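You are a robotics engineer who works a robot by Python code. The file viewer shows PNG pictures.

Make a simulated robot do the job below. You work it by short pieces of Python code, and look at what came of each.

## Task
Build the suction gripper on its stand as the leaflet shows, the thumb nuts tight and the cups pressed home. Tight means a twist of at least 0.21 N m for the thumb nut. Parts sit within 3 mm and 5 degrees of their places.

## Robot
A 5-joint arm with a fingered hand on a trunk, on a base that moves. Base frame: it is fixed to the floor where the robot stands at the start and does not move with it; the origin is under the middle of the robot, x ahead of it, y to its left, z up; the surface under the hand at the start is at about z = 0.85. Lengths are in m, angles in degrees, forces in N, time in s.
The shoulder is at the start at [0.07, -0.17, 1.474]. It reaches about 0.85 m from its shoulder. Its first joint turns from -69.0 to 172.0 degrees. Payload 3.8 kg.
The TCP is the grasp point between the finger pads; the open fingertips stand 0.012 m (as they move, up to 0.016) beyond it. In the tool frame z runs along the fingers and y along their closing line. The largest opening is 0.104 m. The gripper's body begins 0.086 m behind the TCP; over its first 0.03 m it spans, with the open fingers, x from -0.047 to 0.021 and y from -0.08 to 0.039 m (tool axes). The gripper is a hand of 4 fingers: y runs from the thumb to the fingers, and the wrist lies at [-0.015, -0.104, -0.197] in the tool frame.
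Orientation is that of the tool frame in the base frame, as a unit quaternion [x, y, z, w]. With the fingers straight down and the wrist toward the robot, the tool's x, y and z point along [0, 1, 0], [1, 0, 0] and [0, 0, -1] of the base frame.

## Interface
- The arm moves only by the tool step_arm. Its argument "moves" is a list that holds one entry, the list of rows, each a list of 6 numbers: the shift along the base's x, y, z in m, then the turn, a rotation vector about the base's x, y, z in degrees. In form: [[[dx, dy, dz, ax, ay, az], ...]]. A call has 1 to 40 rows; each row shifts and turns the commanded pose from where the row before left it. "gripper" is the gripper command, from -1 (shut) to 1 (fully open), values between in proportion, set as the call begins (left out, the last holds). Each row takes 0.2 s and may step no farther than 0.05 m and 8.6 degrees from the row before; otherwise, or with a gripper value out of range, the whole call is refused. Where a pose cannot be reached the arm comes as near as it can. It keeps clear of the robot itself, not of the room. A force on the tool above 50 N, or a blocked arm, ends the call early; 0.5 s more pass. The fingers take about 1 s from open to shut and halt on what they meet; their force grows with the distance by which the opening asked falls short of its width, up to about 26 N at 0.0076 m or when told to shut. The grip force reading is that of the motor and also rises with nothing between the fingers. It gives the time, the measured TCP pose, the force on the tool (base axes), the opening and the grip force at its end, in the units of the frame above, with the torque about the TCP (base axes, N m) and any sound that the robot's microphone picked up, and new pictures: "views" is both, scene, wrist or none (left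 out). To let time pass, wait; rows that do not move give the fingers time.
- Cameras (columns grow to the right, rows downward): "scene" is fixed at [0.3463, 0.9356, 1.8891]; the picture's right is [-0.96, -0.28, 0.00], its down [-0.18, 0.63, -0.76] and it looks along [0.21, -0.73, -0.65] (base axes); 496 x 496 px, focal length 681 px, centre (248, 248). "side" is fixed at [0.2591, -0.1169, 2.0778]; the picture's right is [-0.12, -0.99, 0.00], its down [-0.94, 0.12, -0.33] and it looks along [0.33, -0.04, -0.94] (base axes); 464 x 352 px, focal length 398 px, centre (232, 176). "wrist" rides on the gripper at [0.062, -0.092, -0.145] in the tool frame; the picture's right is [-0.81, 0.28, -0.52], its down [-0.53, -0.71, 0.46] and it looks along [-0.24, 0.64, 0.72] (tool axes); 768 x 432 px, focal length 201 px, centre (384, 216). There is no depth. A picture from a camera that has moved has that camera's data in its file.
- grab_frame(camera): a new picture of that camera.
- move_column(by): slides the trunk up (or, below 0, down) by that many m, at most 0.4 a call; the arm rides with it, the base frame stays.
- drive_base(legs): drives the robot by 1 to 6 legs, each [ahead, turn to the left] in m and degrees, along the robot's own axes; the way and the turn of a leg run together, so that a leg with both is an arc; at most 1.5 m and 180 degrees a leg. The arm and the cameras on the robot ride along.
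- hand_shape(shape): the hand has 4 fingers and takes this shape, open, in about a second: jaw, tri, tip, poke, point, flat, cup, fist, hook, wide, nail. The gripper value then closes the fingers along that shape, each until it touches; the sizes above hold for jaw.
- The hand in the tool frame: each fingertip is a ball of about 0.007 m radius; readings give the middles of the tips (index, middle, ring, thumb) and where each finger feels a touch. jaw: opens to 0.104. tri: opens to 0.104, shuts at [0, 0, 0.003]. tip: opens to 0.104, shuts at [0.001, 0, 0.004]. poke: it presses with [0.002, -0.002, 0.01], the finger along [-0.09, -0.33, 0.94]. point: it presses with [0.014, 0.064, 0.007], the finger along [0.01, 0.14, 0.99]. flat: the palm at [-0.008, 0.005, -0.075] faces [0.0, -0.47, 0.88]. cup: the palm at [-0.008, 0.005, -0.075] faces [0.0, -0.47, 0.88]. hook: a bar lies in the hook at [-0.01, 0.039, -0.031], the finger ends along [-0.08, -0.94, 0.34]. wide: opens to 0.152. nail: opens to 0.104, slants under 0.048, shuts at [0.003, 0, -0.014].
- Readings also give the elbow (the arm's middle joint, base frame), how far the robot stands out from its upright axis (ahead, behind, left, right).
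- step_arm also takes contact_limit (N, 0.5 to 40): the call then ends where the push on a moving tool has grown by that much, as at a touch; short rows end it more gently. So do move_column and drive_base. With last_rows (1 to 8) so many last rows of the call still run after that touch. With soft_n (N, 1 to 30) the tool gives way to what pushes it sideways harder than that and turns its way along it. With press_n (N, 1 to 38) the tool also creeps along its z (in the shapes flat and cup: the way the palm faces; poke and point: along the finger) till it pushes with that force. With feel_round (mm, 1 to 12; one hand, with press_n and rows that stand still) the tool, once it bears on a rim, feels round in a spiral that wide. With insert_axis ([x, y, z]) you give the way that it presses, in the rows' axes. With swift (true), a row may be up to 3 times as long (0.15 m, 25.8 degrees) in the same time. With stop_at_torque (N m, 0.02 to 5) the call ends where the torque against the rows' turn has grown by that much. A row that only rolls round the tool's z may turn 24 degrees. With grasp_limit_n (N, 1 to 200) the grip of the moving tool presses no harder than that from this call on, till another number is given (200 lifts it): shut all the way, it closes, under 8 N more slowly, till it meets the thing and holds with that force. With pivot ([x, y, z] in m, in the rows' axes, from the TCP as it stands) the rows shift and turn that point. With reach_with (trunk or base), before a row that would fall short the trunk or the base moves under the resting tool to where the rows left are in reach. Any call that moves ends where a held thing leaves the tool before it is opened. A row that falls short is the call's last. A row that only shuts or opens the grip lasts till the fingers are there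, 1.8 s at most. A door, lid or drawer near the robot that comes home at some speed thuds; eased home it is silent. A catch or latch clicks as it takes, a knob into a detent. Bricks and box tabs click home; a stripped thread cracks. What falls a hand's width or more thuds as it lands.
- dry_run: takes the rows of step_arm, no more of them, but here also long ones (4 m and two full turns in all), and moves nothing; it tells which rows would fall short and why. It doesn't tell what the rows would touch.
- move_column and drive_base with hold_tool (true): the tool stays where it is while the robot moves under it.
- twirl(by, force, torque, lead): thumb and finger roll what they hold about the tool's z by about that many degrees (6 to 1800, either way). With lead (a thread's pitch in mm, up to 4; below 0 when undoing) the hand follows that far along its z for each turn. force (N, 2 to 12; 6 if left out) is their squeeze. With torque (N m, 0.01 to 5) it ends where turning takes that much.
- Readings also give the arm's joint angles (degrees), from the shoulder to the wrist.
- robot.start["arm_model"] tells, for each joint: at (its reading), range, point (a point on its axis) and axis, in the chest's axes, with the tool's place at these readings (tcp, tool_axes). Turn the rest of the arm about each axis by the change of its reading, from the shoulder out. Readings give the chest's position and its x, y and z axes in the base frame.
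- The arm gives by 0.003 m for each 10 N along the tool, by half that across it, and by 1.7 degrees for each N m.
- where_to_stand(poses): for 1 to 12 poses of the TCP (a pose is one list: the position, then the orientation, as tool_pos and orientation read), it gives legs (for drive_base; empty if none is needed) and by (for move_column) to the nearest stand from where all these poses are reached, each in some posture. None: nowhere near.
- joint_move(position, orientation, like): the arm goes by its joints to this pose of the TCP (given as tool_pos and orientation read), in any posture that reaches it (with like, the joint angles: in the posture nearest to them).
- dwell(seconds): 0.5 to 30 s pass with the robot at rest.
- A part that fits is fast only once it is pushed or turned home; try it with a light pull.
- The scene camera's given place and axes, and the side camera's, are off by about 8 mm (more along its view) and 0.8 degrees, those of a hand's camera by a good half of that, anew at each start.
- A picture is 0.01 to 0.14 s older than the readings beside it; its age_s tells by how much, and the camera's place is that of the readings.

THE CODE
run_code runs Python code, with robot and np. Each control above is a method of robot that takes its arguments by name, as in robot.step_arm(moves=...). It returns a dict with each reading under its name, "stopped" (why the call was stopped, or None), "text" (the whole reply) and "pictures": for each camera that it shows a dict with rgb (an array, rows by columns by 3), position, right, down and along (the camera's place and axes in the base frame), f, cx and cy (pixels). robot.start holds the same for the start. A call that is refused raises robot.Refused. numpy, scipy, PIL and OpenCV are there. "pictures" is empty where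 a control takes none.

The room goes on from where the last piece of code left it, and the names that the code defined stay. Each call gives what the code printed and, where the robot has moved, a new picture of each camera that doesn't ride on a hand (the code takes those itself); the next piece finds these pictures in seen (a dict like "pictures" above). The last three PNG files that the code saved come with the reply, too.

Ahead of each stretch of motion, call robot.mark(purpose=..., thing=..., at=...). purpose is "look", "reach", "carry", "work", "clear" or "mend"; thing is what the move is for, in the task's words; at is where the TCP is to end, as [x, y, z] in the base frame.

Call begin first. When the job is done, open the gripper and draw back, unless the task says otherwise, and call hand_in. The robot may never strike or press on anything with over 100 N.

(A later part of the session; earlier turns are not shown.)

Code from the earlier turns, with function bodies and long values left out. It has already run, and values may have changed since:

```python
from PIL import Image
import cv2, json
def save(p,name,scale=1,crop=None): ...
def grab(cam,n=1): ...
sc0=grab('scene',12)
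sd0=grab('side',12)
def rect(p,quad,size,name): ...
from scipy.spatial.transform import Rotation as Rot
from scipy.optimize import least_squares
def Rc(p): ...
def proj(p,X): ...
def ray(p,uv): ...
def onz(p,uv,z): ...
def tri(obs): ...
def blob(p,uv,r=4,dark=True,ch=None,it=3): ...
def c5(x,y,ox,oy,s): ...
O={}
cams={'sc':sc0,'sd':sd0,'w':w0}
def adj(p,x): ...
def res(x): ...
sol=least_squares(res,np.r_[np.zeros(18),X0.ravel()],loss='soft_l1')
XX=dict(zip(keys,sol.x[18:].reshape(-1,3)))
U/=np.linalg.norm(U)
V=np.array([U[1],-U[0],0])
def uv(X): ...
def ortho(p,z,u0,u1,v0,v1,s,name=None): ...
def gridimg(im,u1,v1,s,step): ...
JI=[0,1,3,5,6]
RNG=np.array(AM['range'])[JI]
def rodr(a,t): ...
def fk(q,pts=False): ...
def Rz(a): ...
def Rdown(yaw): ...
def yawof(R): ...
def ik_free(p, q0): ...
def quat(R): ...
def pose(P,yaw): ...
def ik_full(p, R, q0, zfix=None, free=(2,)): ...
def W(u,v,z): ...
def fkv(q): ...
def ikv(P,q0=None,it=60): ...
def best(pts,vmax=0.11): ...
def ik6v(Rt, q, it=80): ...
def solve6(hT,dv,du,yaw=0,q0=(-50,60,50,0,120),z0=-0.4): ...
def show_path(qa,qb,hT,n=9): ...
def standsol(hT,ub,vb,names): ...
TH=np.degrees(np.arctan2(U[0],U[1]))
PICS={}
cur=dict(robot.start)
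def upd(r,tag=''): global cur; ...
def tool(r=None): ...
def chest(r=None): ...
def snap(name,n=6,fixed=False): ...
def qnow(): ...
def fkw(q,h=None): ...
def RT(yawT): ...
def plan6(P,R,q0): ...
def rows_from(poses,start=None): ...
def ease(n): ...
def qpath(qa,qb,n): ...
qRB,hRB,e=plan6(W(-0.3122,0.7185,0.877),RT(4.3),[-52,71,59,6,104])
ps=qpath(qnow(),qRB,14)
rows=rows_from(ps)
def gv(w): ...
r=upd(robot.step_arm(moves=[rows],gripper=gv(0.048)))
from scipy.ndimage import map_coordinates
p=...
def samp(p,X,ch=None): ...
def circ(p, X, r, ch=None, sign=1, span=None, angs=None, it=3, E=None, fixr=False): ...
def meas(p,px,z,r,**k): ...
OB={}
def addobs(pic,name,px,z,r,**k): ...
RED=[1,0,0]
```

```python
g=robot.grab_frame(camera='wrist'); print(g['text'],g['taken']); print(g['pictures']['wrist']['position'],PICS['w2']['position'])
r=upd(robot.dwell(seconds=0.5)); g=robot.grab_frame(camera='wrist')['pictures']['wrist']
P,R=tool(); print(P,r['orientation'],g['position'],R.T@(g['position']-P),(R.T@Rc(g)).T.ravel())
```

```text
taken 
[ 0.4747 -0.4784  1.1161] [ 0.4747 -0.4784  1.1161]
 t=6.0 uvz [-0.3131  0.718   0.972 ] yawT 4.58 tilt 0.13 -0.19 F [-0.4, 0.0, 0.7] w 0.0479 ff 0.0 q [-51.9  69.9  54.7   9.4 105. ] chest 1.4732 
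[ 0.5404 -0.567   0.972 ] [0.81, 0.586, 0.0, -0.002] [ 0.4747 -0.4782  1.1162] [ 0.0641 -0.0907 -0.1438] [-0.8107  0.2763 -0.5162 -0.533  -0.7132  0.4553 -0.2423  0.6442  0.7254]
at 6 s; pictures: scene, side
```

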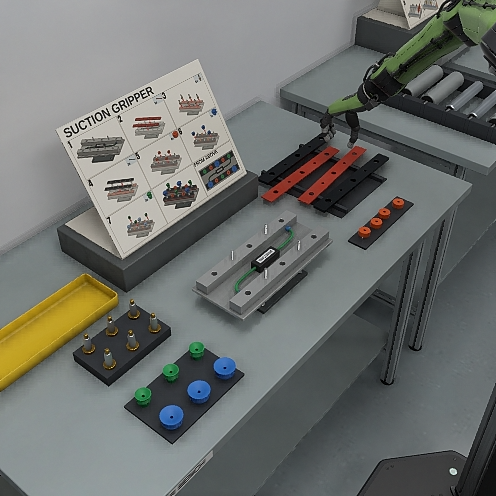

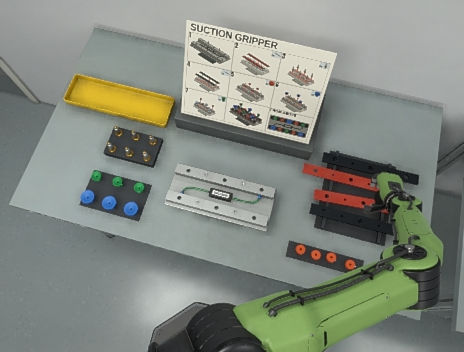

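```python
HOFF={'0':2,'a':1,'1':0,'b':-1,'2':-2}
def adjw(p,x,n=None):
    q=dict(p); R=Rc(p); u_,s_,vt=np.linalg.svd(R); R=u_@vt
    q['position']=p['position']+R@x[:3]; R=R@Rot.from_rotvec(x[3:6]).as_matrix()
    if n is not None:
        q['position']=q['position']+n[:3]; R=Rot.from_rotvec(n[3:]).as_matrix()@R
    q['right'],q['down'],q['along']=R.T
    if len(x)>6: q['f']=p['f']*(1+x[6])
    return q
def barpt(b,k,pitch=0.0575):
    d=np.array([np.cos(np.radians(b[3])),-np.sin(np.radians(b[3]))])  # (u,v) of the bar's left end
    return W(b[0]+d[0]*k*pitch,b[1]+d[1]*k*pitch,b[2])
def standpt(s,name):
    d=np.array([np.cos(np.radians(s[3])),-np.sin(np.radians(s[3]))]); n=np.array([-d[1],d[0]])
    q=s[:2]+d*HOFF[name[1]]*s[4]+n*s[5]/2*(1 if name[0]=='F' else -1)
    return W(q[0],q[1],s[2])
PAR={'stand':np.array([0.1182,0.611,0.941,0,0.0575,0.09]),'RA':np.array([-0.2616,0.7846,0.879,0]),'RB':np.array([-0.3122,0.7185,0.879,4.3]),
     'cw':np.zeros(7),'csc':sol.x[0:6].copy(),'csd':sol.x[6:12].copy()}
for k in ('n0','n1','n2','n3'): PAR[k]=XX[k].copy()
def point(par,name):
    if name in par: return par[name]
    if name[:2] in par and len(name)==3: return barpt(par[name[:2]],HOFF[name[2]],par['stand'][4])
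    return standpt(par['stand'],name)
def camof(par,pic):
    if pic=='sc': return adj(sc0,par['csc'])
    if pic=='sd': return adj(sd0,par['csd'])
    return adjw(PICS[pic],par['cw'],par.get('N_'+pic))
EXTRA=[]
def BA(sp=0.0002,sr=0.02,verbose=True):
    for pic,_ in OB:
        if pic not in('sc','sd'): PAR.setdefault('N_'+pic,np.zeros(6))
    ks=list(PAR); idx=np.cumsum([0]+[len(PAR[k]) for k in ks])
    un=lambda x:{k:x[idx[i]:idx[i+1]] for i,k in enumerate(ks)}
    pics=sorted({a for a,_ in OB}); names=sorted({b for _,b in OB})
    bypic={a:[b for (aa,b) in OB if aa==a] for a in pics}
    obs={a:np.array([OB[(a,b)] for b in bypic[a]]) for a in pics}
    def f(x,det=False):
        par=un(x); X={b:point(par,b) for b in names}; r=[];D={}
        for a in pics:
            e=proj(camof(par,a),np.array([X[b] for b in bypic[a]]))-obs[a]; D[a]=e
            r.append(e.ravel()/0.15)
        if det: return D
        r+= [par['cw']/np.r_[[0.004]*3,[0.008]*3,0.0005],par['csc']/np.r_[[0.007]*3,[0.012]*3],par['csd']/np.r_[[0.007]*3,[0.012]*3]]
        r+= [par[k]/np.r_[[sp]*3,[np.radians(sr)]*3] for k in ks if k.startswith('N_')]
        r+= [np.atleast_1d(g(par)) for g in EXTRA]
        return np.concatenate(r)
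    s=least_squares(f,np.concatenate([PAR[k] for k in ks]),loss='soft_l1',x_scale='jac')
    PAR.update({k:v.copy() for k,v in un(s.x).items()})
    sd=un(np.sqrt(np.diag(np.linalg.pinv(s.jac.T@s.jac))))
    if verbose:
        print('cost',s.cost,'n',len(s.fun))
        for a,e in f(s.x,True).items(): print(a,'rms %.2f'%np.sqrt((e**2).mean()),[(b,ee.round(1)) for b,ee in zip(bypic[a],e) if np.abs(ee).max()>0.4], (PAR['N_'+a]*np.r_[[1000]*3,[57.3]*3]).round(2) if 'N_'+a in PAR else '')
        for k in ks:
            if not k.startswith('N_') and k[0]!='n': print(k,PAR[k],'+-',sd[k])
del OB[('w2','RB2')]
EXTRA.append(lambda par:(par['RA'][2]-par['RB'][2])/0.0002)
BA()
```

```text
cost 15.48939181788783 n 170
sc rms 0.07 [] 
sd rms 0.08 [] 
w0 rms 0.05 [] [ 0.08  0.05  0.06  0.01 -0.    0.  ]
w1 rms 0.04 [] [-0.02 -0.01 -0.04 -0.    0.   -0.  ]
w2 rms 0.07 [] [-0.05 -0.04 -0.02 -0.    0.    0.  ]
stand [0.12   0.62   0.9337 0.1143 0.0577 0.0904] +- [0.0012 0.0012 0.0049 0.1186 0.0001 0.0002]
RA [-0.2627  0.7959  0.8711  0.0199] +- [0.0018 0.0013 0.0049 0.1461]
RB [-0.3138  0.7293  0.871   4.3747] +- [0.0018 0.0013 0.0049 0.1514]
cw [ 0.004  -0.0018  0.0098 -0.0024 -0.0007  0.0087  0.0001] +- [0.0026 0.0023 0.0037 0.002  0.0015 0.0016 0.0005]
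csc [-0.0047  0.0068  0.0036 -0.0076  0.0005  0.0029] +- [0.0034 0.0026 0.0049 0.0015 0.0023 0.0023]
csd [ 0.0046 -0.0017 -0.0019 -0.001  -0.0038 -0.0017] +- [0.0043 0.0035 0.0047 0.0027 0.0036 0.0023]
at 6 s; pictures: none, as the robot has not moved
```

```python
def overlay(p,cam,balls,crop,s,cols=None):
    im=np.array(Image.fromarray(p['rgb']).crop(crop).resize(((crop[2]-crop[0])*s,(crop[3]-crop[1])*s),Image.BICUBIC))
    for j,(X,rad) in enumerate(balls):
        d=X-cam['position']; L=np.linalg.norm(d); d=d/L; a=np.cross(d,[0,0,1]);a/=np.linalg.norm(a);b=np.cross(d,a)
        th=np.linspace(0,6.283,24)[:,None]
        for q in (proj(cam,X+rad*(np.cos(th)*a+np.sin(th)*b))-crop[:2])*s: cv2.circle(im,(int(q[0]),int(q[1])),1,(0,255,0) if cols is None else cols[j],-1)
    return im
def tips(p):
    P,R=p['tool']; return [(P+R@np.array(t),0.007) for t in p['reading']['fingertips']]
p=PICS['w2']
a=overlay(p,p,tips(p),(350,170,450,320),7); b=overlay(p,camof(PAR,'w2'),tips(p),(350,170,450,320),7)
Image.fromarray(np.hstack([a,b])).save('a.png')
p=PICS['w1']
a=overlay(p,p,tips(p),(340,170,440,360),6); b=overlay(p,camof(PAR,'w1'),tips(p),(340,170,440,360),6)
Image.fromarray(np.hstack([a,b])).save('b.png')
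a=overlay(PICS['w1']['sc'],camof(PAR,'sc'),tips(PICS['w1']),(160,95,250,150),12)
b=overlay(PICS['w2']['sc'],camof(PAR,'sc'),tips(PICS['w2']),(295,100,385,155),12)
Image.fromarray(np.vstack([a,b])).save('c.png')
```

```text
at 6 s; pictures: a.png, b.png, c.png
```

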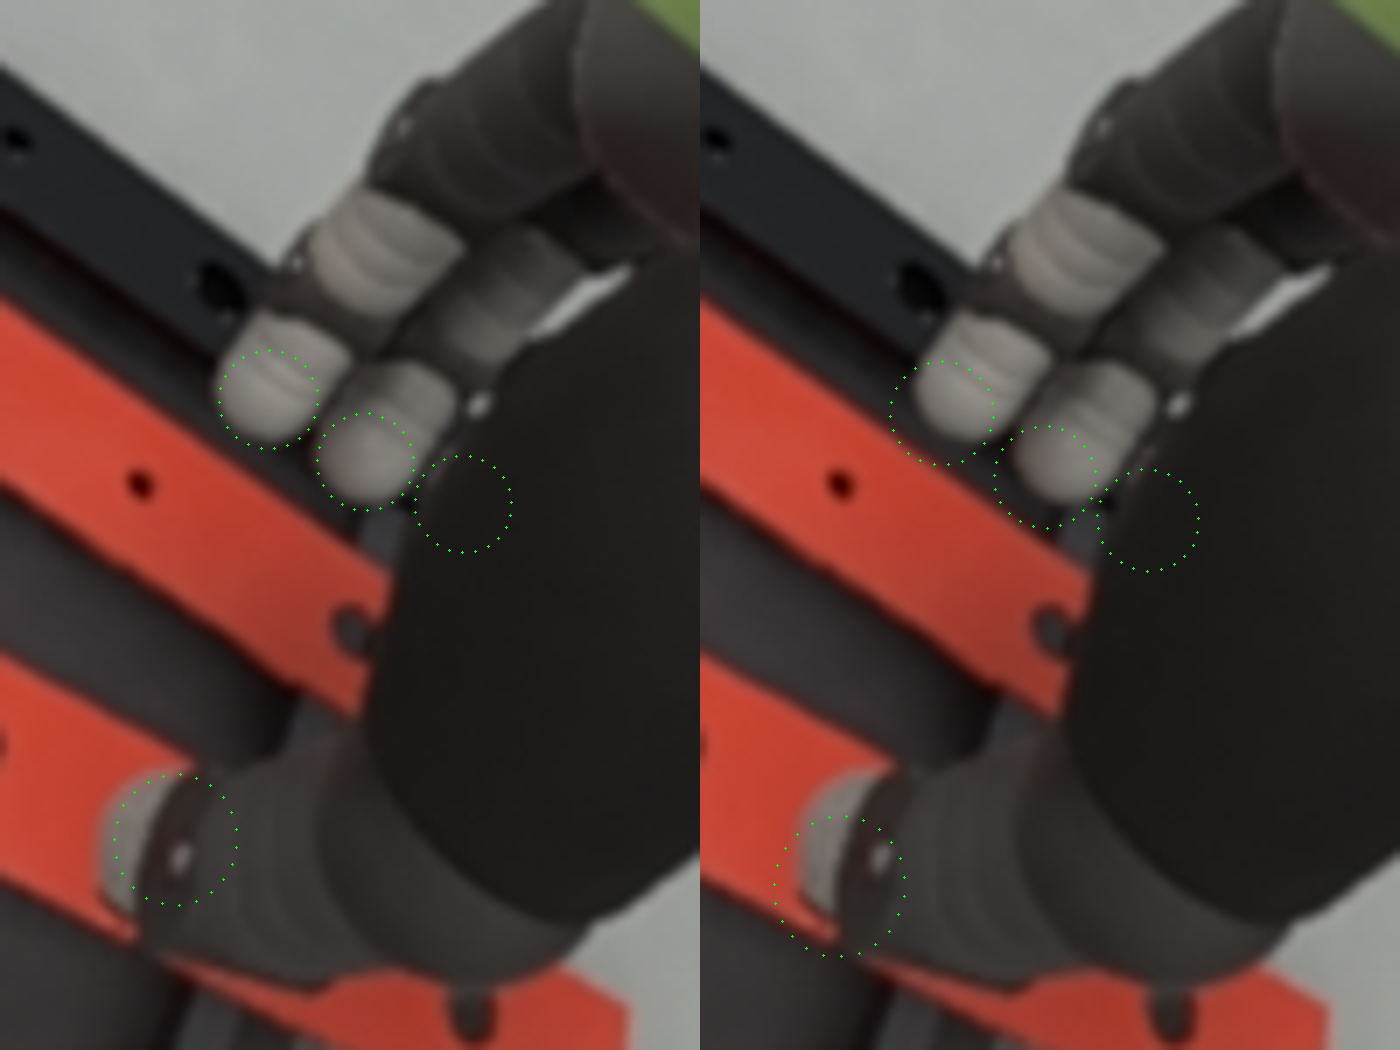

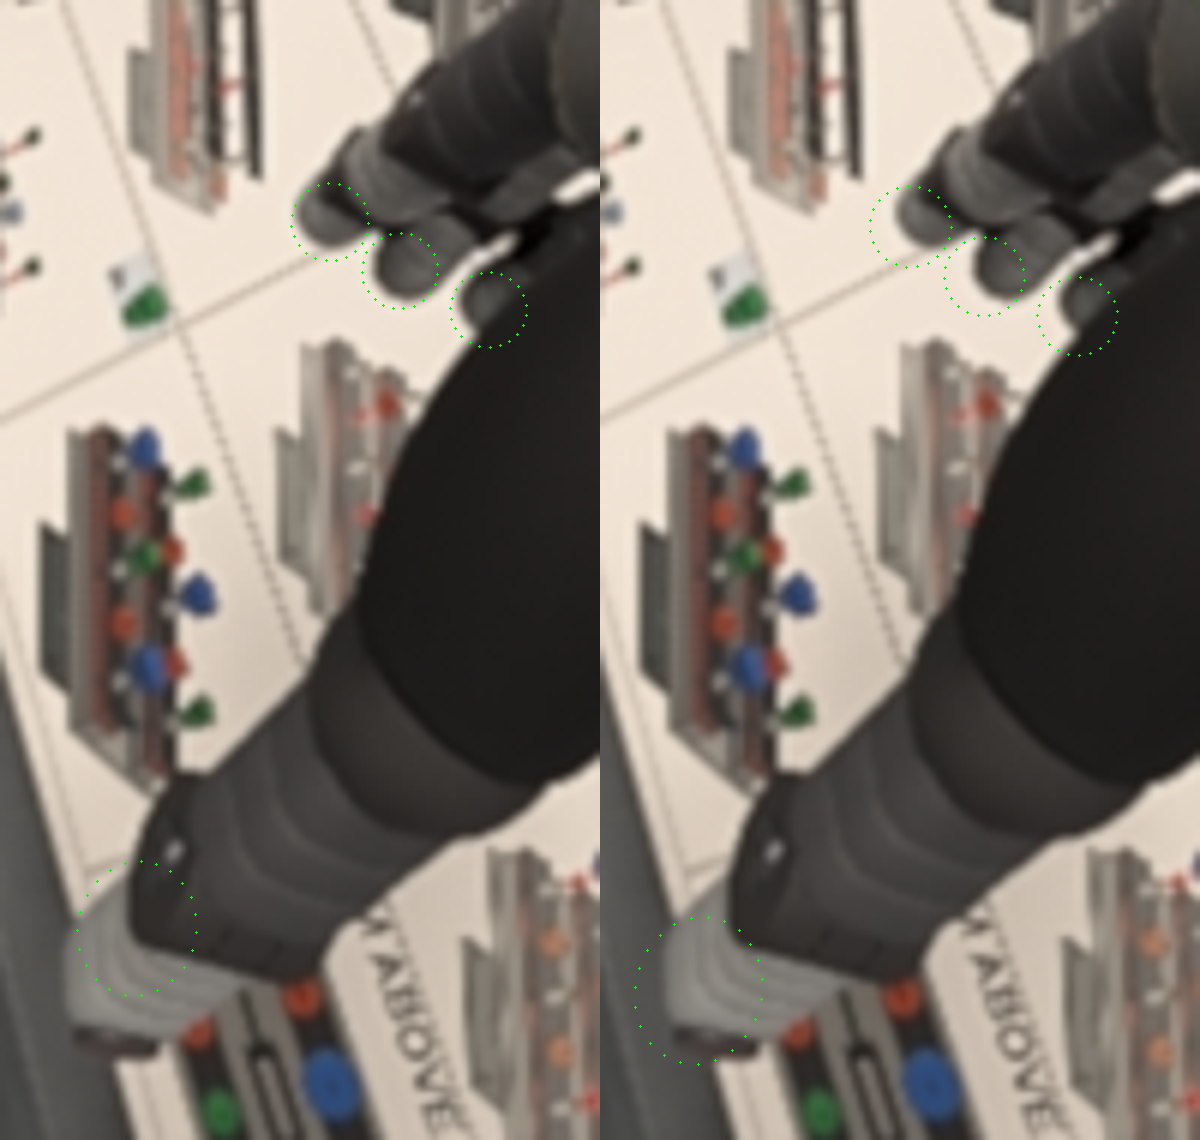

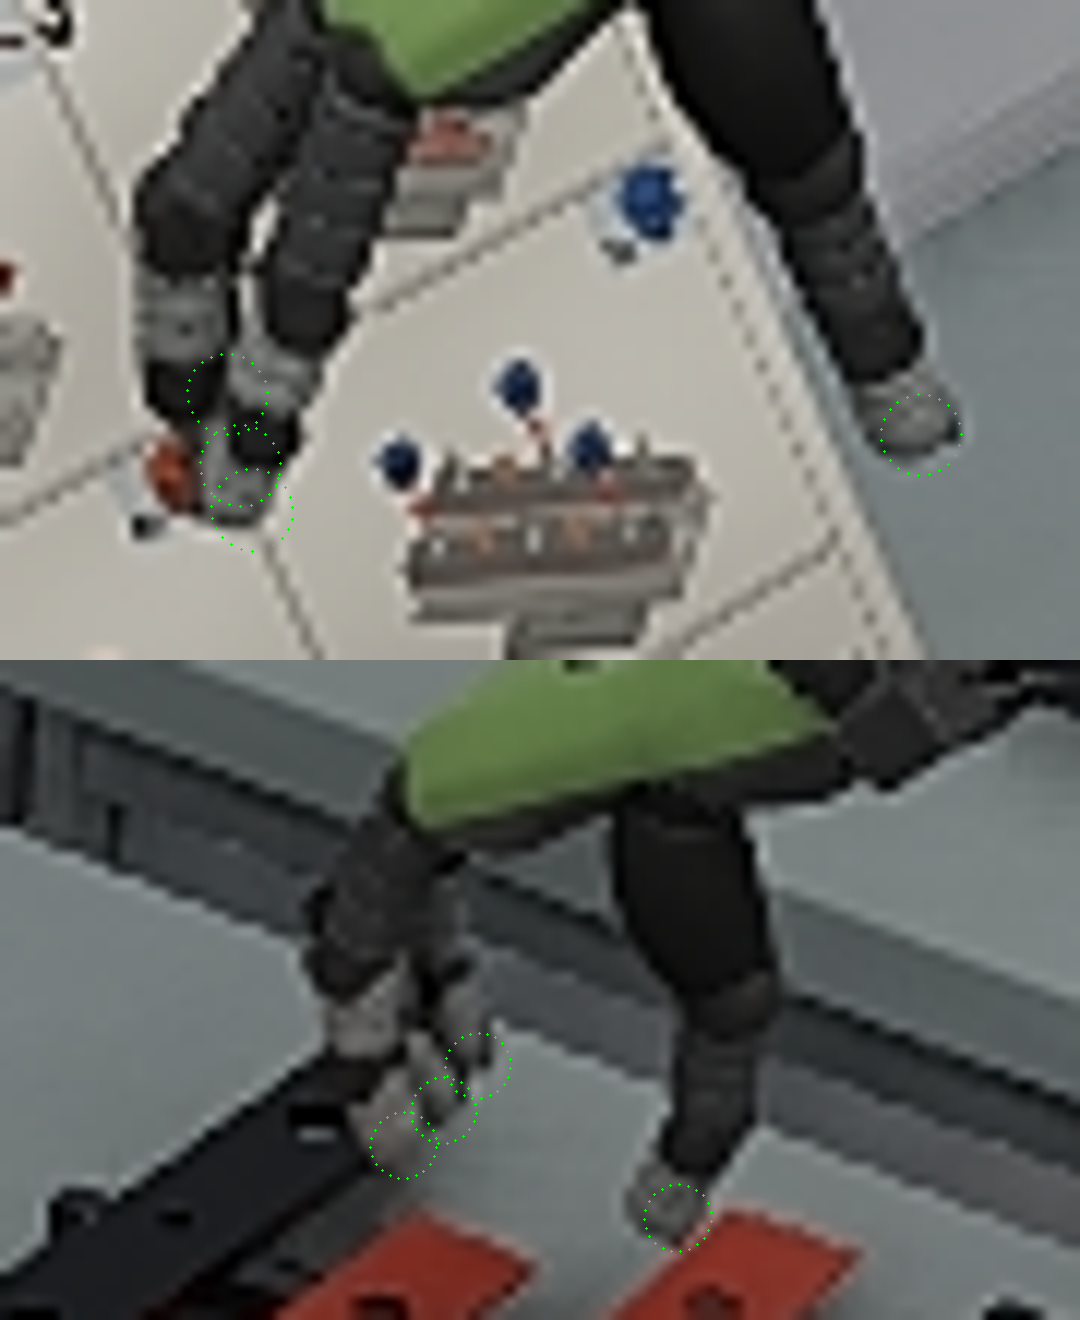

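```python
def tipobs(pic,cam,i,px,sig):
    X=tips(PICS[pic])[i][0]; px=np.array(px,float)
    EXTRA.append(lambda par:(proj(camof(par,cam),X)[0]-px)/sig)
    TIPO.append((pic,cam,i,X,px))
TIPO=[]
tipobs('w2','w2',0,c5(266,396,350,170,7),0.6); tipobs('w2','w2',1,c5(366,455,350,170,7),0.6); tipobs('w2','w2',3,c5(165,845,350,170,7),1.5)
tipobs('w1','w1',0,c5(331,212,340,170,6),1.0); tipobs('w1','w1',1,c5(406,264,340,170,6),1.0); tipobs('w1','w1',2,c5(492,300,340,170,6),1.0)
tipobs('w2','sc',0,c5(397,478,295,100,12),0.7); tipobs('w2','sc',3,c5(668,550,295,100,12),0.7)
tipobs('w1','sc',0,c5(236,490,160,95,12),0.8); tipobs('w1','sc',3,c5(917,422,160,95,12),0.8)
BA()
for pic,cam,i,X,px in TIPO: print(pic,cam,i,(proj(camof(PAR,cam),X)[0]-px).round(1))
c=camof(PAR,'w2')
Image.fromarray(gridimg(ortho(c,PAR['RB'][2],-0.5,-0.08,0.58,0.9,0.0003),-0.08,0.9,0.0003,0.02)).save('a.png')
```

```text
cost 21.371617785530184 n 190
sc rms 0.07 [] 
sd rms 0.08 [] 
w0 rms 0.06 [] [ 0.15  0.21  0.01  0.01 -0.    0.  ]
w1 rms 0.04 [] [-0.04  0.02 -0.01  0.    0.   -0.  ]
w2 rms 0.08 [] [-0.2  -0.21 -0.   -0.01  0.01 -0.  ]
stand [0.1194 0.6183 0.9313 0.0557 0.0576 0.0902] +- [0.0004 0.0007 0.0013 0.065  0.0001 0.0002]
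RA [-0.2622  0.7935  0.8685 -0.0554] +- [0.0005 0.0009 0.0012 0.1   ]
RB [-0.3132  0.727   0.8685  4.3091] +- [0.0006 0.0009 0.0012 0.1084]
cw [ 0.0009  0.0007  0.011  -0.0024 -0.0001  0.0099  0.0001] +- [0.0006 0.0005 0.0012 0.0014 0.0016 0.001  0.0005]
csc [-0.0044  0.0035  0.0004 -0.0065  0.0012  0.0022] +- [0.0025 0.0022 0.0026 0.0013 0.0022 0.0012]
csd [ 0.0044 -0.0023 -0.0072 -0.0001 -0.0034 -0.0025] +- [0.0042 0.0034 0.0018 0.0027 0.0035 0.0013]
w2 w2 0 [-0.4 -0.3]
w2 w2 1 [-0.   0.5]
w2 w2 3 [0.2 2.8]
w1 w1 0 [-0.5 -0. ]
w1 w1 1 [-0.7 -0.3]
w1 w1 2 [0.6 0.4]
w2 sc 0 [ 0.  -0.7]
w2 sc 3 [ 0.4 -0.6]
w1 sc 0 [0.3 0.3]
w1 sc 3 [-0.5 -0.3]
at 6 s; pictures: a.png
```

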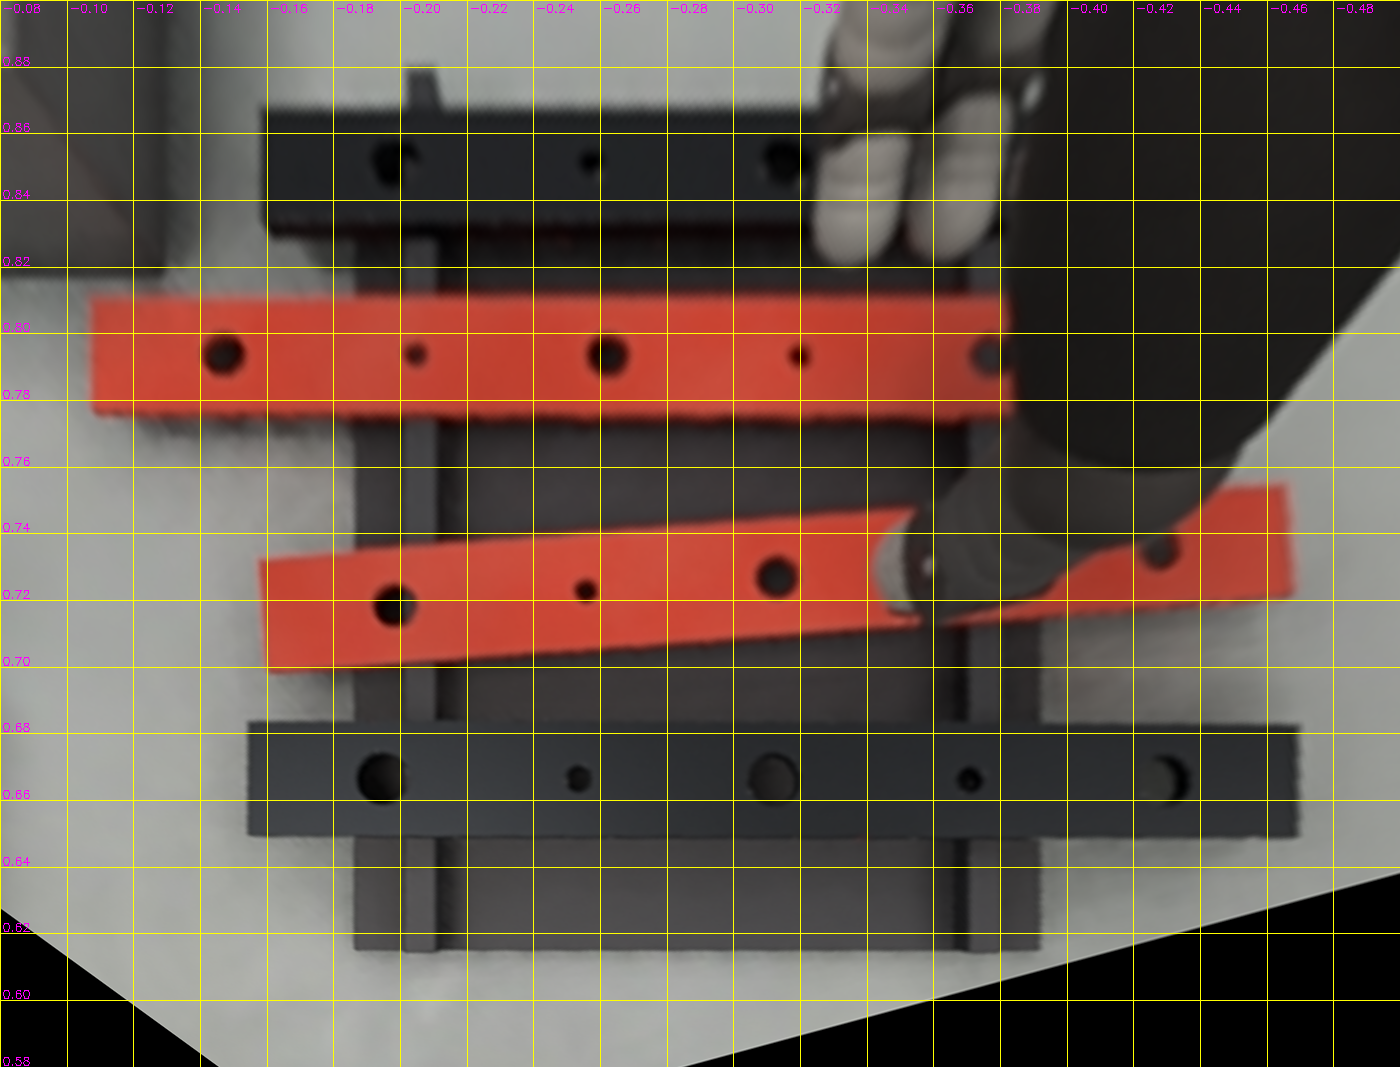

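```python
def orth(R): u_,s_,vt=np.linalg.svd(R); return u_@vt
MR=orth(np.array([[-0.8096,0.2765,-0.5177],[-0.534,-0.7132,0.4542],[-0.2436,0.6442,0.7253]]).T); MT=np.array([0.062,-0.092,-0.145])
def toolof(p):
    R=orth(Rc(p))@MR.T; return p['position']-R@MT,R
def true(): return toolof(robot.grab_frame(camera='wrist')['pictures']['wrist'])
def desc(P,R): return 'uvz %s yawT %.2f tilt %.2f %.2f'%(uv(P),yawof(R)+TH,np.degrees(np.arcsin(R[2,0])),np.degrees(np.arcsin(R[2,1])))
def tips(p):
    P,R=toolof(p); return [(P+R@np.array(t),0.007) for t in p['reading']['fingertips']]
old=list(TIPO); TIPO.clear(); del EXTRA[1:]
for (pic,cam,i,X,px),sg in zip(old,[0.6,0.6,1.5,1,1,1,0.7,0.7,0.8,0.8]): tipobs(pic,cam,i,px,sg)
BA()
for pic,cam,i,X,px in TIPO: print(pic,cam,i,(proj(camof(PAR,cam),X)[0]-px).round(1))
print(desc(*true()),'|',desc(*tool()))
```

```text
cost 22.57442119102616 n 190
sc rms 0.07 [] 
sd rms 0.07 [] 
w0 rms 0.07 [] [ 0.31  0.11  0.01  0.01 -0.01  0.  ]
w1 rms 0.04 [] [-0.06 -0.04 -0.01 -0.    0.   -0.  ]
w2 rms 0.08 [] [-0.14 -0.05 -0.   -0.01  0.01  0.  ]
stand [0.1208 0.6177 0.9307 0.2015 0.0575 0.09  ] +- [0.0005 0.0007 0.0013 0.0626 0.0001 0.0002]
RA [-0.2599  0.7938  0.8678  0.0939] +- [0.0006 0.0009 0.0012 0.0994]
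RB [-0.311   0.7275  0.8678  4.4597] +- [0.0006 0.0008 0.0013 0.1078]
cw [-0.001  -0.      0.0117 -0.0004 -0.0004  0.0081  0.0002] +- [0.0006 0.0005 0.0011 0.0014 0.0016 0.001  0.0005]
csc [-0.0078  0.0027 -0.0012 -0.0063  0.0006  0.0051] +- [0.0025 0.0024 0.0026 0.0014 0.0022 0.0012]
csd [ 0.0038 -0.0014 -0.0098 -0.0004 -0.0043  0.0001] +- [0.0042 0.0034 0.0018 0.0027 0.0035 0.0013]
w2 w2 0 [-0.6 -0.8]
w2 w2 1 [-0.2  0. ]
w2 w2 3 [-0.1  1.8]
w1 w1 0 [-0.3  0.5]
w1 w1 1 [-0.4  0.3]
w1 w1 2 [0.9 1. ]
w2 sc 0 [-0.3 -0.5]
w2 sc 3 [ 0.  -0.5]
w1 sc 0 [0.8 0.1]
w1 sc 3 [ 0.  -0.5]
uvz [-0.3106  0.7191  0.9707] yawT 4.57 tilt 0.24 -0.17 | uvz [-0.3131  0.718   0.972 ] yawT 4.58 tilt 0.13 -0.19
at 6 s; pictures: none, as the robot has not moved
```

```python
def plan_true(P,R,q0=None):
    # true target pose -> joints and chest height, using the present offset between model and camera-derived pose
    Tp,TR=true(); Mp,Mr=fkw(qnow())
    return plan6(P+(Mp-Tp),(Mr@TR.T)@R,qnow() if q0 is None else q0)
def goq(q1,n,start=None,**k):
    q0=qnow(); rows=rows_from(qpath(q0,q1,n),fkw(q0))
    return upd(robot.step_arm(moves=[rows],**k),'arm')
def col(by,**k): return upd(robot.move_column(by=float(by),**k),'col')
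b=PAR['RB']; Pg=W(b[0]+0.001,b[1],0.868); Rg=RT(b[3])
q1,h,e=plan_true(Pg,Rg); print(q1,h,e)
goq(q1,2); T=true(); print(desc(*T))
col(Pg[2]+0.025-T[0][2]); print(desc(*true()))
p=snap('w3',8,True); save(p,'a.png',2)
```

```text
[-52.5195  71.323   54.6356   9.3702 106.4783] 1.3627141743280018 5.180679383147224e-13
arm t=7.1 uvz [-0.3121  0.7269  0.9783] yawT 4.17 tilt -0.39 0.15 F [1.0, 0.0, 0.1] w 0.0479 ff 0.0 q [-52.6  71.3  55.    8.7 106.6] chest 1.4732 
uvz [-0.3119  0.7258  0.9784] yawT 4.09 tilt -0.25 -0.00
col t=8.7 uvz [-0.3137  0.7274  0.8945] yawT 4.10 tilt -0.29 0.21 F [-0.5, -0.2, 0.1] w 0.0479 ff 0.1 q [-52.4  71.1  54.8   8.8 106.5] chest 1.3885 
uvz [-0.3118  0.7263  0.8937] yawT 4.05 tilt -0.21 0.11
at 9 s; pictures: scene, side, a.png
```

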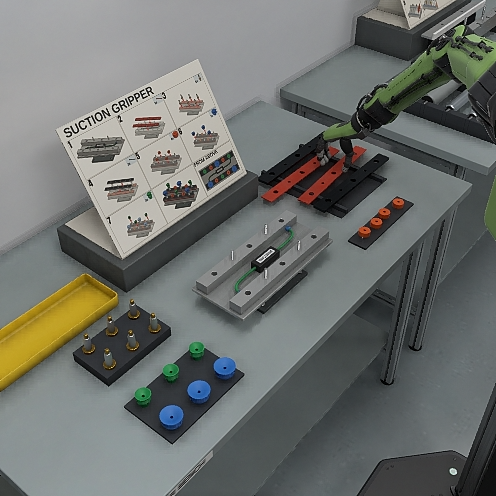

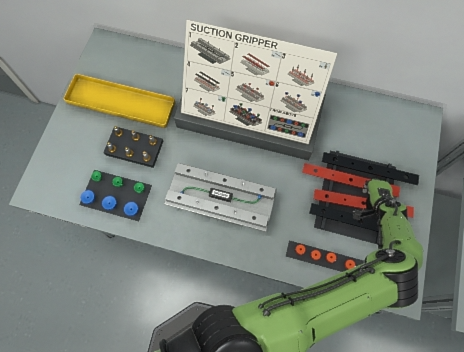

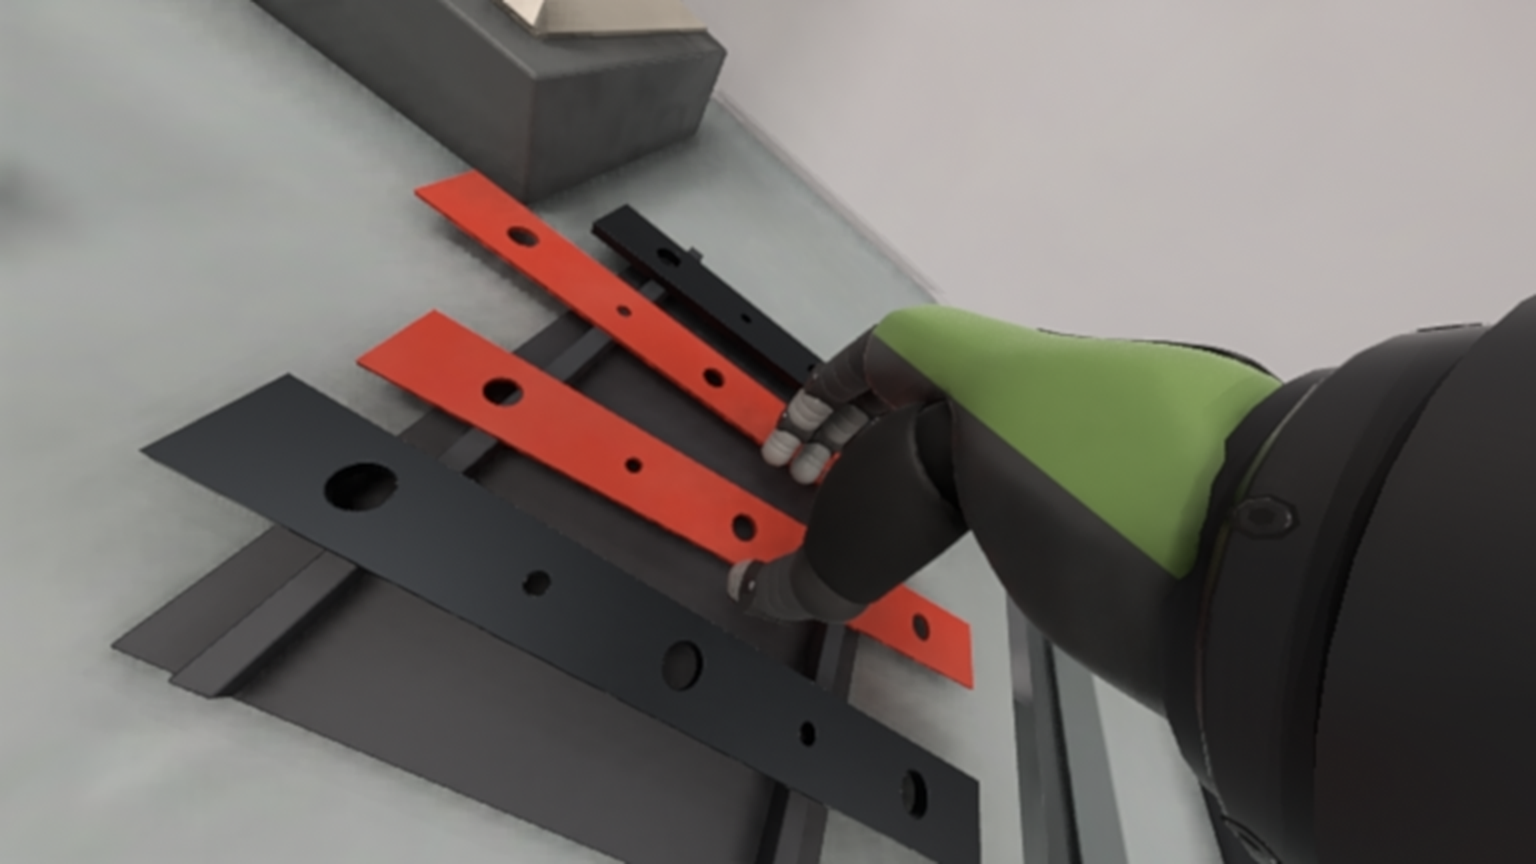

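```python
def autoobs(pic,names,rad,quiet=False,store=True,**k):
    c=camof(PAR,pic); c['f32']=(PICS[pic] if pic in PICS else cams[pic])['f32']
    for nm in names:
        X=point(PAR,nm); r=rad(nm) if callable(rad) else rad
        X2,rr,e=circ(c,X,r,**k)
        if store: OB[(pic,nm)]=proj(c,X2)[0]
        if not quiet: print(pic,nm,'d(mm)',((uv(X2)-uv(X))[:2]*1000).round(2),'r %.2f e %.2f'%(rr*1000,e))
rR=lambda n:0.0033 if n[-1] in 'ab' else 0.0062
autoobs('w3',['RA0','RAa','RA1','RB0','RBa','RB1','RB2'],rR,ch=RED)
BA()
c=camof(PAR,'w3')
Image.fromarray(gridimg(ortho(c,PAR['RB'][2],-0.5,-0.08,0.58,0.9,0.0003),-0.08,0.9,0.0003,0.02)).save('a.png')
for nm,a,b in (('plate corner',(275,636),(110,646)),('KN corner',(290,516),(139,450)),('KN corner2',(370,459),(289,373)),('rail end',(337,668),(218,697))):
    print(nm,uv(tri([(camof(PAR,'w2'),np.array(a)/2),(c,np.array(b)/2)])))
save(PICS['w3'],'b.png',8,(170,70,340,210))
```

```text
w3 RA0 d(mm) [-0.84  0.14] r 6.38 e 0.09
w3 RAa d(mm) [-1.03  0.07] r 3.39 e 0.06
w3 RA1 d(mm) [-0.93 -0.12] r 5.95 e 0.10
w3 RB0 d(mm) [-1.02 -0.04] r 6.47 e 0.09
w3 RBa d(mm) [-0.98 -0.21] r 3.31 e 0.05
w3 RB1 d(mm) [-0.97 -0.38] r 6.26 e 0.06
w3 RB2 d(mm) [-0.97 -0.43] r 6.29 e 0.07
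cost 27.606918627006618 n 210
sc rms 0.08 [] 
sd rms 0.07 [] 
w0 rms 0.06 [] [ 0.21  0.04  0.05  0.01 -0.01 -0.  ]
w1 rms 0.04 [] [-0.04 -0.07 -0.05 -0.    0.   -0.  ]
w2 rms 0.08 [] [-0.44 -0.28  0.   -0.01  0.01 -0.  ]
w3 rms 0.06 [] [ 0.13  0.5  -0.01  0.   -0.    0.01]
stand [0.1207 0.6172 0.9311 0.1802 0.0575 0.09  ] +- [0.0005 0.0007 0.0012 0.0604 0.0001 0.0002]
RA [-0.2599  0.7932  0.8684  0.0647] +- [0.0005 0.0008 0.0011 0.0915]
RB [-0.3109  0.7268  0.8683  4.3828] +- [0.0006 0.0008 0.0011 0.0747]
cw [-0.0013 -0.0004  0.011  -0.001  -0.0001  0.0078  0.0002] +- [0.0006 0.0005 0.0012 0.0012 0.0014 0.0009 0.0005]
csc [-0.0079  0.0029 -0.0012 -0.0064  0.0005  0.0048] +- [0.0025 0.0022 0.0025 0.0013 0.0022 0.0012]
csd [ 0.003  -0.0009 -0.0098 -0.0006 -0.0047 -0.0002] +- [0.0041 0.0034 0.0018 0.0027 0.0034 0.0013]
plate corner [-0.1807  0.6144  0.8556]
KN corner [-0.1552  0.6488  0.8745]
KN corner2 [-0.1561  0.6814  0.8757]
rail end [-0.2067  0.6139  0.8583]
at 9 s; pictures: a.png, b.png
```

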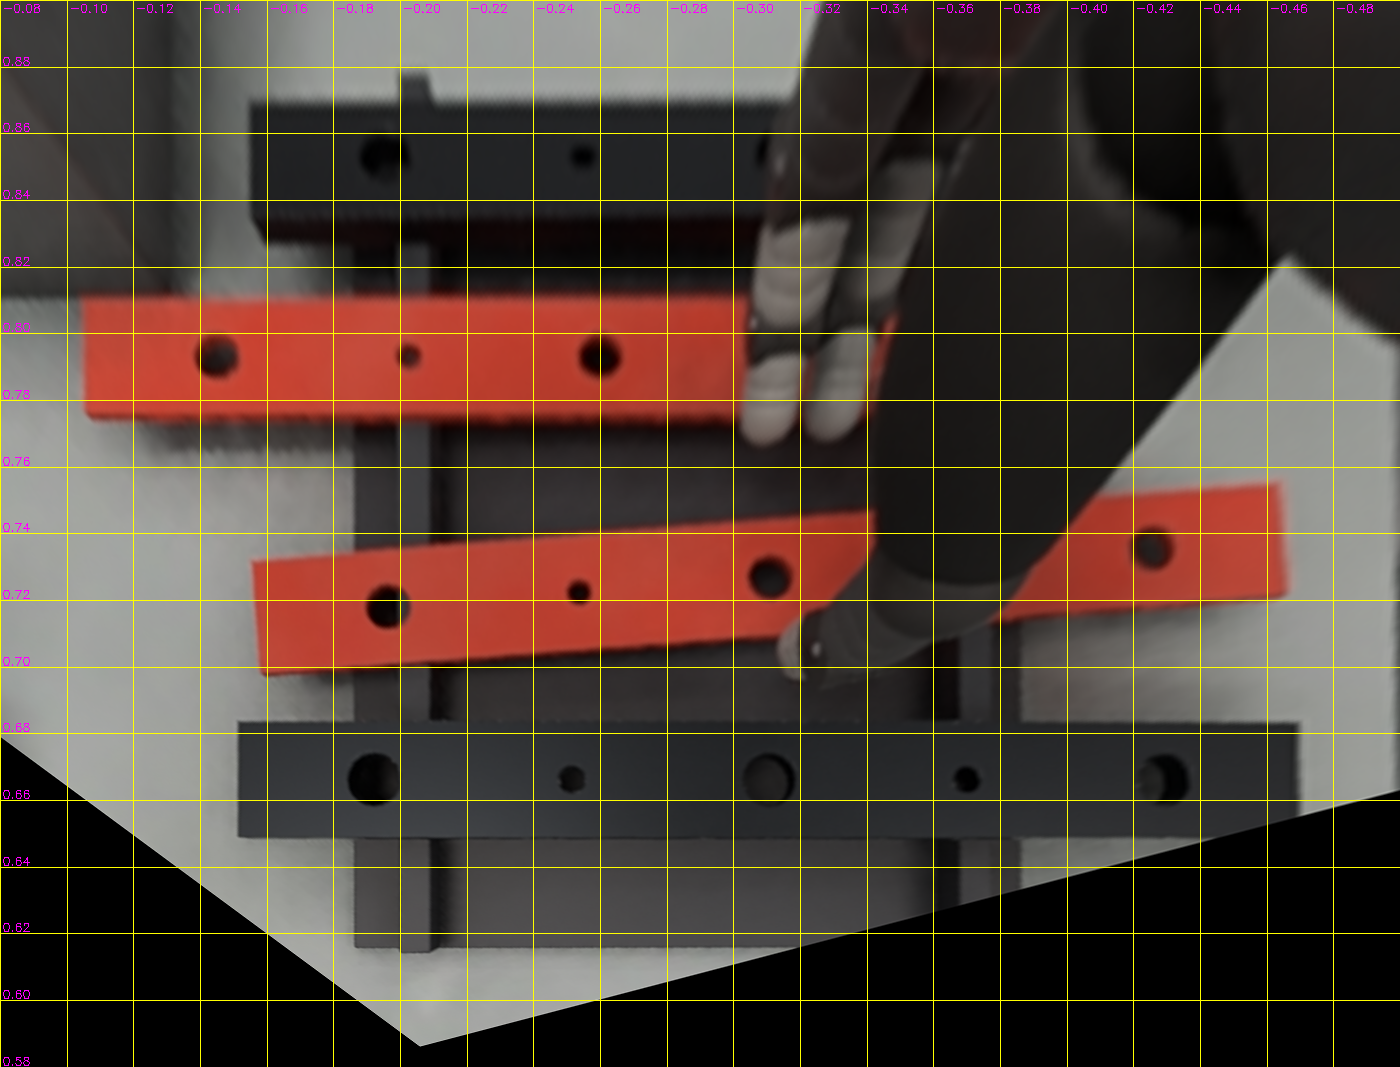

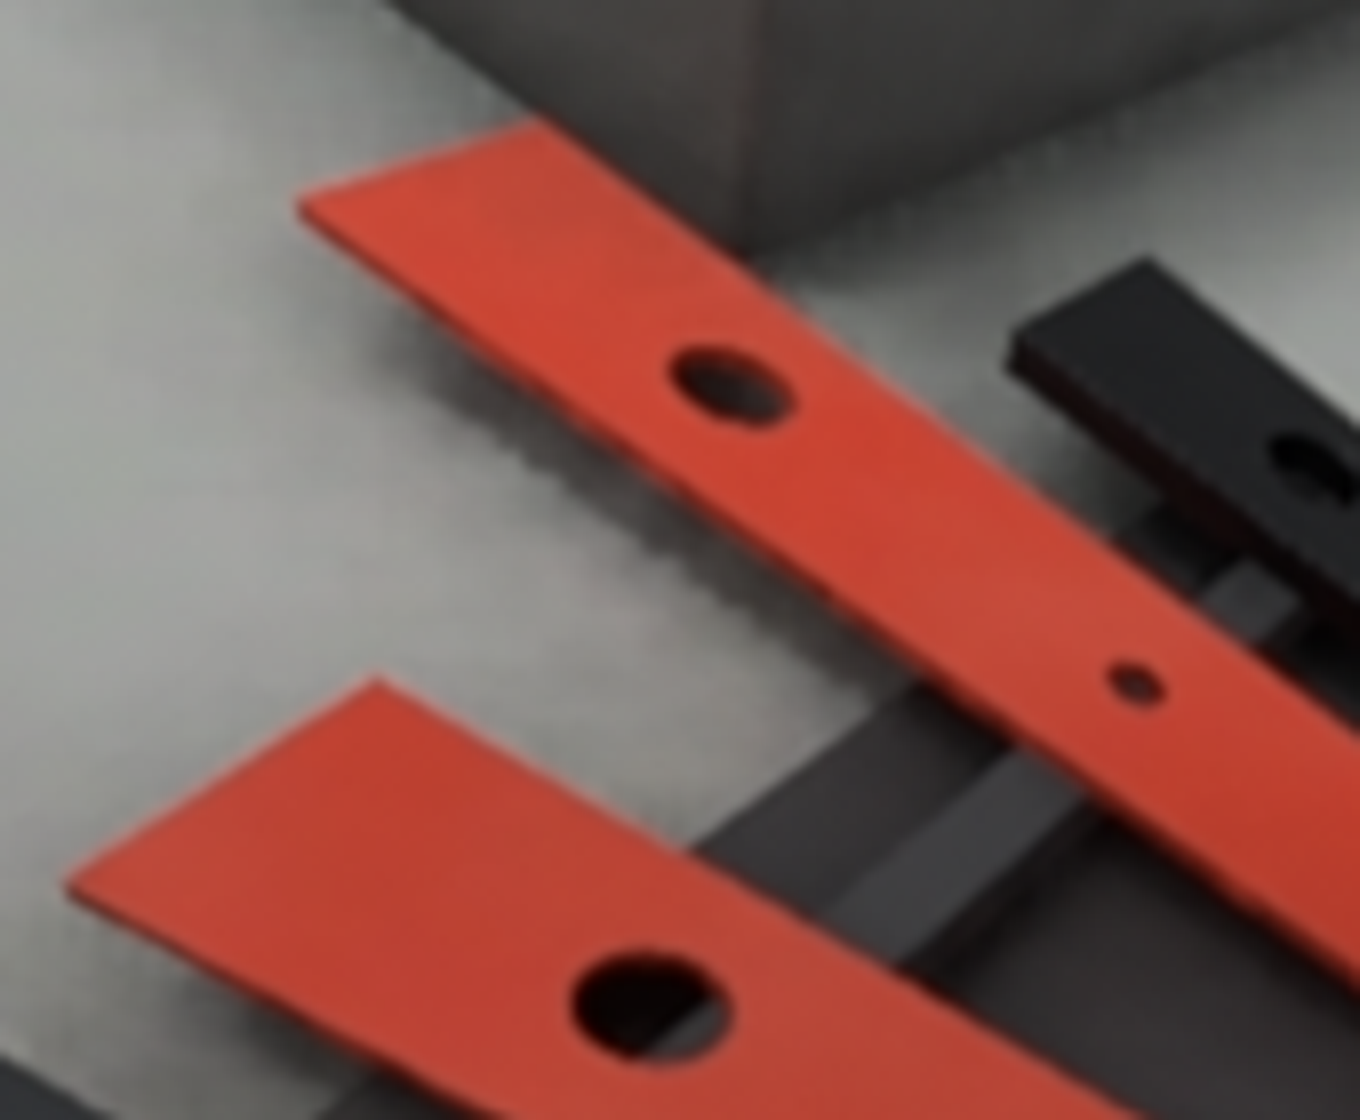

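```python
ZERO=[0.,0,0,0,0,0]
T=true(); col(0.8688-T[0][2],contact_limit=4); print(desc(*true()))
def grip(g,n=1,**k):
    r=upd(robot.step_arm(moves=[[ZERO]*n],gripper=g,**k),'grip'); print('   tips',r['fingertips'],{a:b for a,b in r.items() if 'touch' in a or 'sound' in a}); return r
if not cur['stopped']:
    r=grip(-1,1,grasp_limit_n=12); print(r['text'])
p=snap('w4',8,True); save(p,'a.png',3,(150,100,550,400))
```

```text
col t=10.9 uvz [-0.3136  0.7267  0.868 ] yawT 4.10 tilt -0.29 0.21 F [-0.1, -0.2, 0.5] w 0.0479 ff 0.0 q [-52.4  71.1  54.8   8.8 106.5] chest 1.3630 
uvz [-0.3108  0.7258  0.8682] yawT 4.11 tilt -0.17 0.16
grip t=12.2 uvz [-0.313   0.7277  0.8678] yawT 4.17 tilt -0.39 0.15 F [-0.6, -0.5, -0.2] w 0.0264 ff 11.7 q [-52.5  71.2  55.    8.7 106.5] chest 1.3632 
   tips [[0.0055, 0.0167, 0.003], [-0.0117, 0.0187, 0.0024], [-0.0262, 0.0179, 0.0008], [0.0006, -0.0134, 0.001]] {'touch': [[0.0065, 0.0123, -0.0006], None, None, [-0.0003, -0.017, -0.0201]]}
t: 12.2
tool_pos: [0.5494, -0.5707, 0.8678]
orientation: [0.812, 0.583, -0.002, 0.003]
ft_force: [-0.6, -0.5, -0.2]
mean force: [-0.01, -0.12, 0.0]
ft_torque: [0.02, 0.0, -0.02]
gripper_width: 0.0264
finger_force: 11.7
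shape: jaw
fingertips: [[0.0055, 0.0167, 0.003], [-0.0117, 0.0187, 0.0024], [-0.0262, 0.0179, 0.0008], [0.0006, -0.0134, 0.001]]
touch: [[0.0065, 0.0123, -0.0006], -, -, [-0.0003, -0.017, -0.0201]]
joint angles: [-52.5, 71.2, 0.0, 55.0, 0.0, 8.7, 106.5]
elbow: [0.2944, -0.4215, 1.2733]
joints allow a turn about the tool's z of: [10.0, 0.0]
trunk travel left (down, up): [-0.816, 0.124]
robot x, y, heading: [0.0814, 0.0169, 25.1]
stands out: [0.272, 0.272, 0.309, 0.794]
chest position: [0.0846, 0.0185, 1.3632]
chest axes: [[0.9049, 0.4257, 0.0], [-0.4257, 0.9049, 0.0004], [0.0002, -0.0003, 1.0]]
at 12 s; pictures: scene, side, a.png
```

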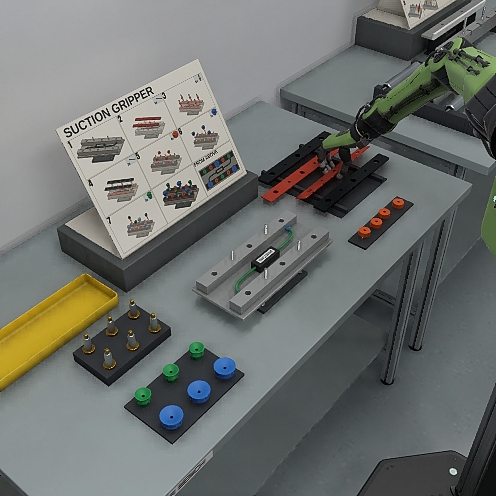

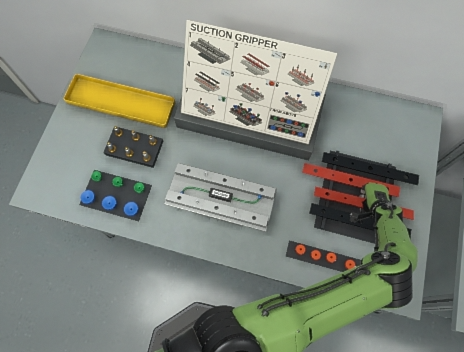

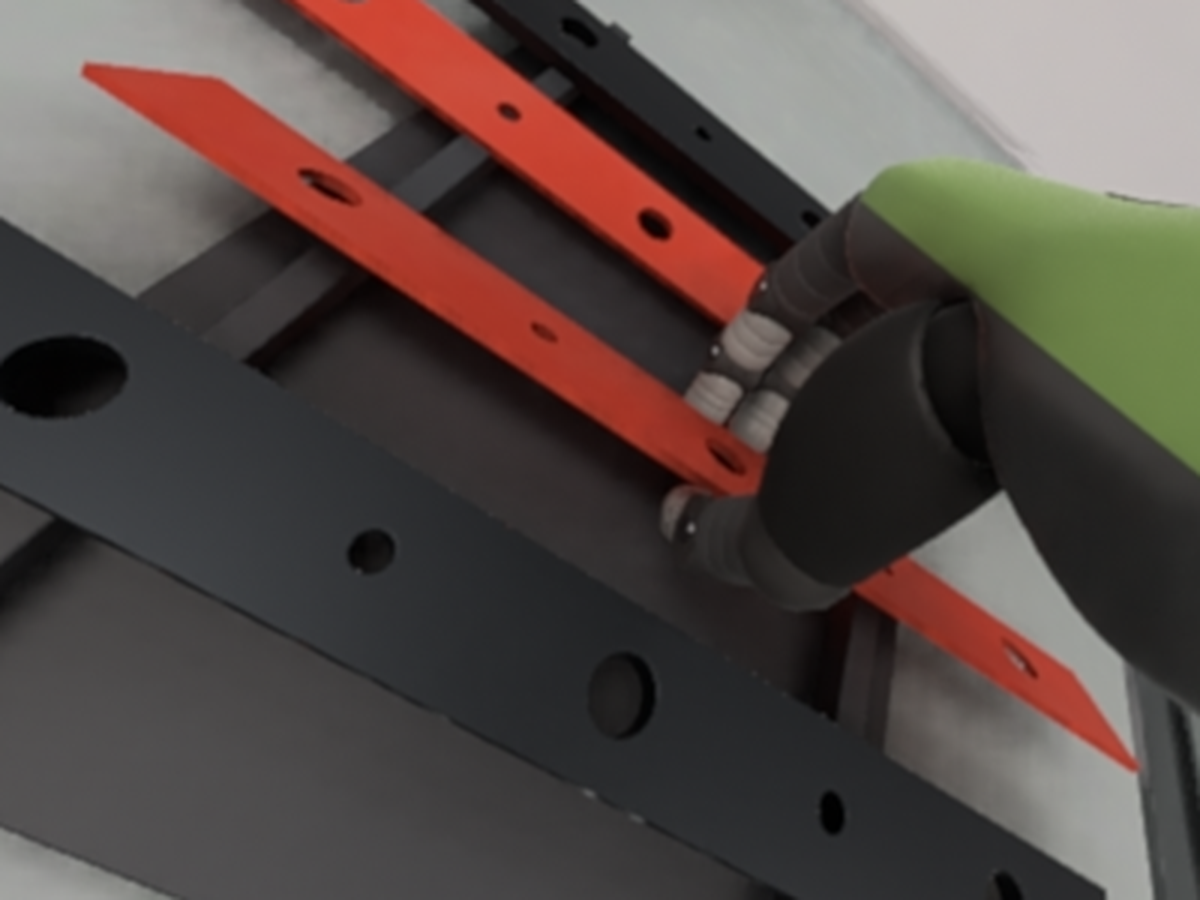

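```python
p=PICS['w4']; c=camof(PAR,'w4'); Pt,Rt=toolof(p)
px={2:(330,187),1:(543,332),0:(726,456),-2:(1020,658)}
cor={(0.155,-0.017):(85,64),(0.155,0.017):(218,78),(-0.155,0.017):(1072,670),(-0.155,-0.017):(1138,766)}
pts=[(k*0.0575,0,0) for k in px]+[(a,b,0) for a,b in cor]; ob=np.array([c5(*v,150,100,3) for v in list(px.values())+list(cor.values())])
def f(x): return (proj(c,Pt+(x[:3]+np.array(pts)@Rot.from_rotvec(x[3:]).as_matrix().T)@Rt.T)-ob).ravel()
s=least_squares(f,[0,0,-0.01,0.5,0,0]); print(s.x[:3],np.degrees(s.x[3:]),s.fun.round(1))
Rb=Rot.from_rotvec(s.x[3:]).as_matrix()
for y in (-0.017,0.017):
    for z in (0,0.003): print(y,z,s.x[:3]+Rb@[0,y,z],uv(Pt+Rt@(s.x[:3]+Rb@[0,y,z])))
a=overlay(p,c,tips(p),(350,190,440,310),9); Image.fromarray(a).save('a.png')
b=overlay(p['sc'],camof(PAR,'sc'),tips(p),(295,125,375,200),12); Image.fromarray(b).save('b.png')
```

```text
[ 0.0007 -0.0001 -0.009 ] [31.812   1.204   3.4036] [ 0.3  0.3  0.1  0.3 -0.4  0.1 -0.7 -0.6 -0.4 -0.3  0.5 -0.   0.2 -0.1  0.4  0.2]
-0.017 0 [ 0.0016 -0.0145 -0.018 ] [-0.3098  0.711   0.8859]
-0.017 0.003 [ 0.0017 -0.0161 -0.0154] [-0.3098  0.7094  0.8834]
0.017 0 [-0.0001  0.0143 -0.    ] [-0.3095  0.7399  0.868 ]
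0.017 0.003 [-0.      0.0128  0.0025] [-0.3095  0.7383  0.8655]
at 12 s; pictures: a.png, b.png
```

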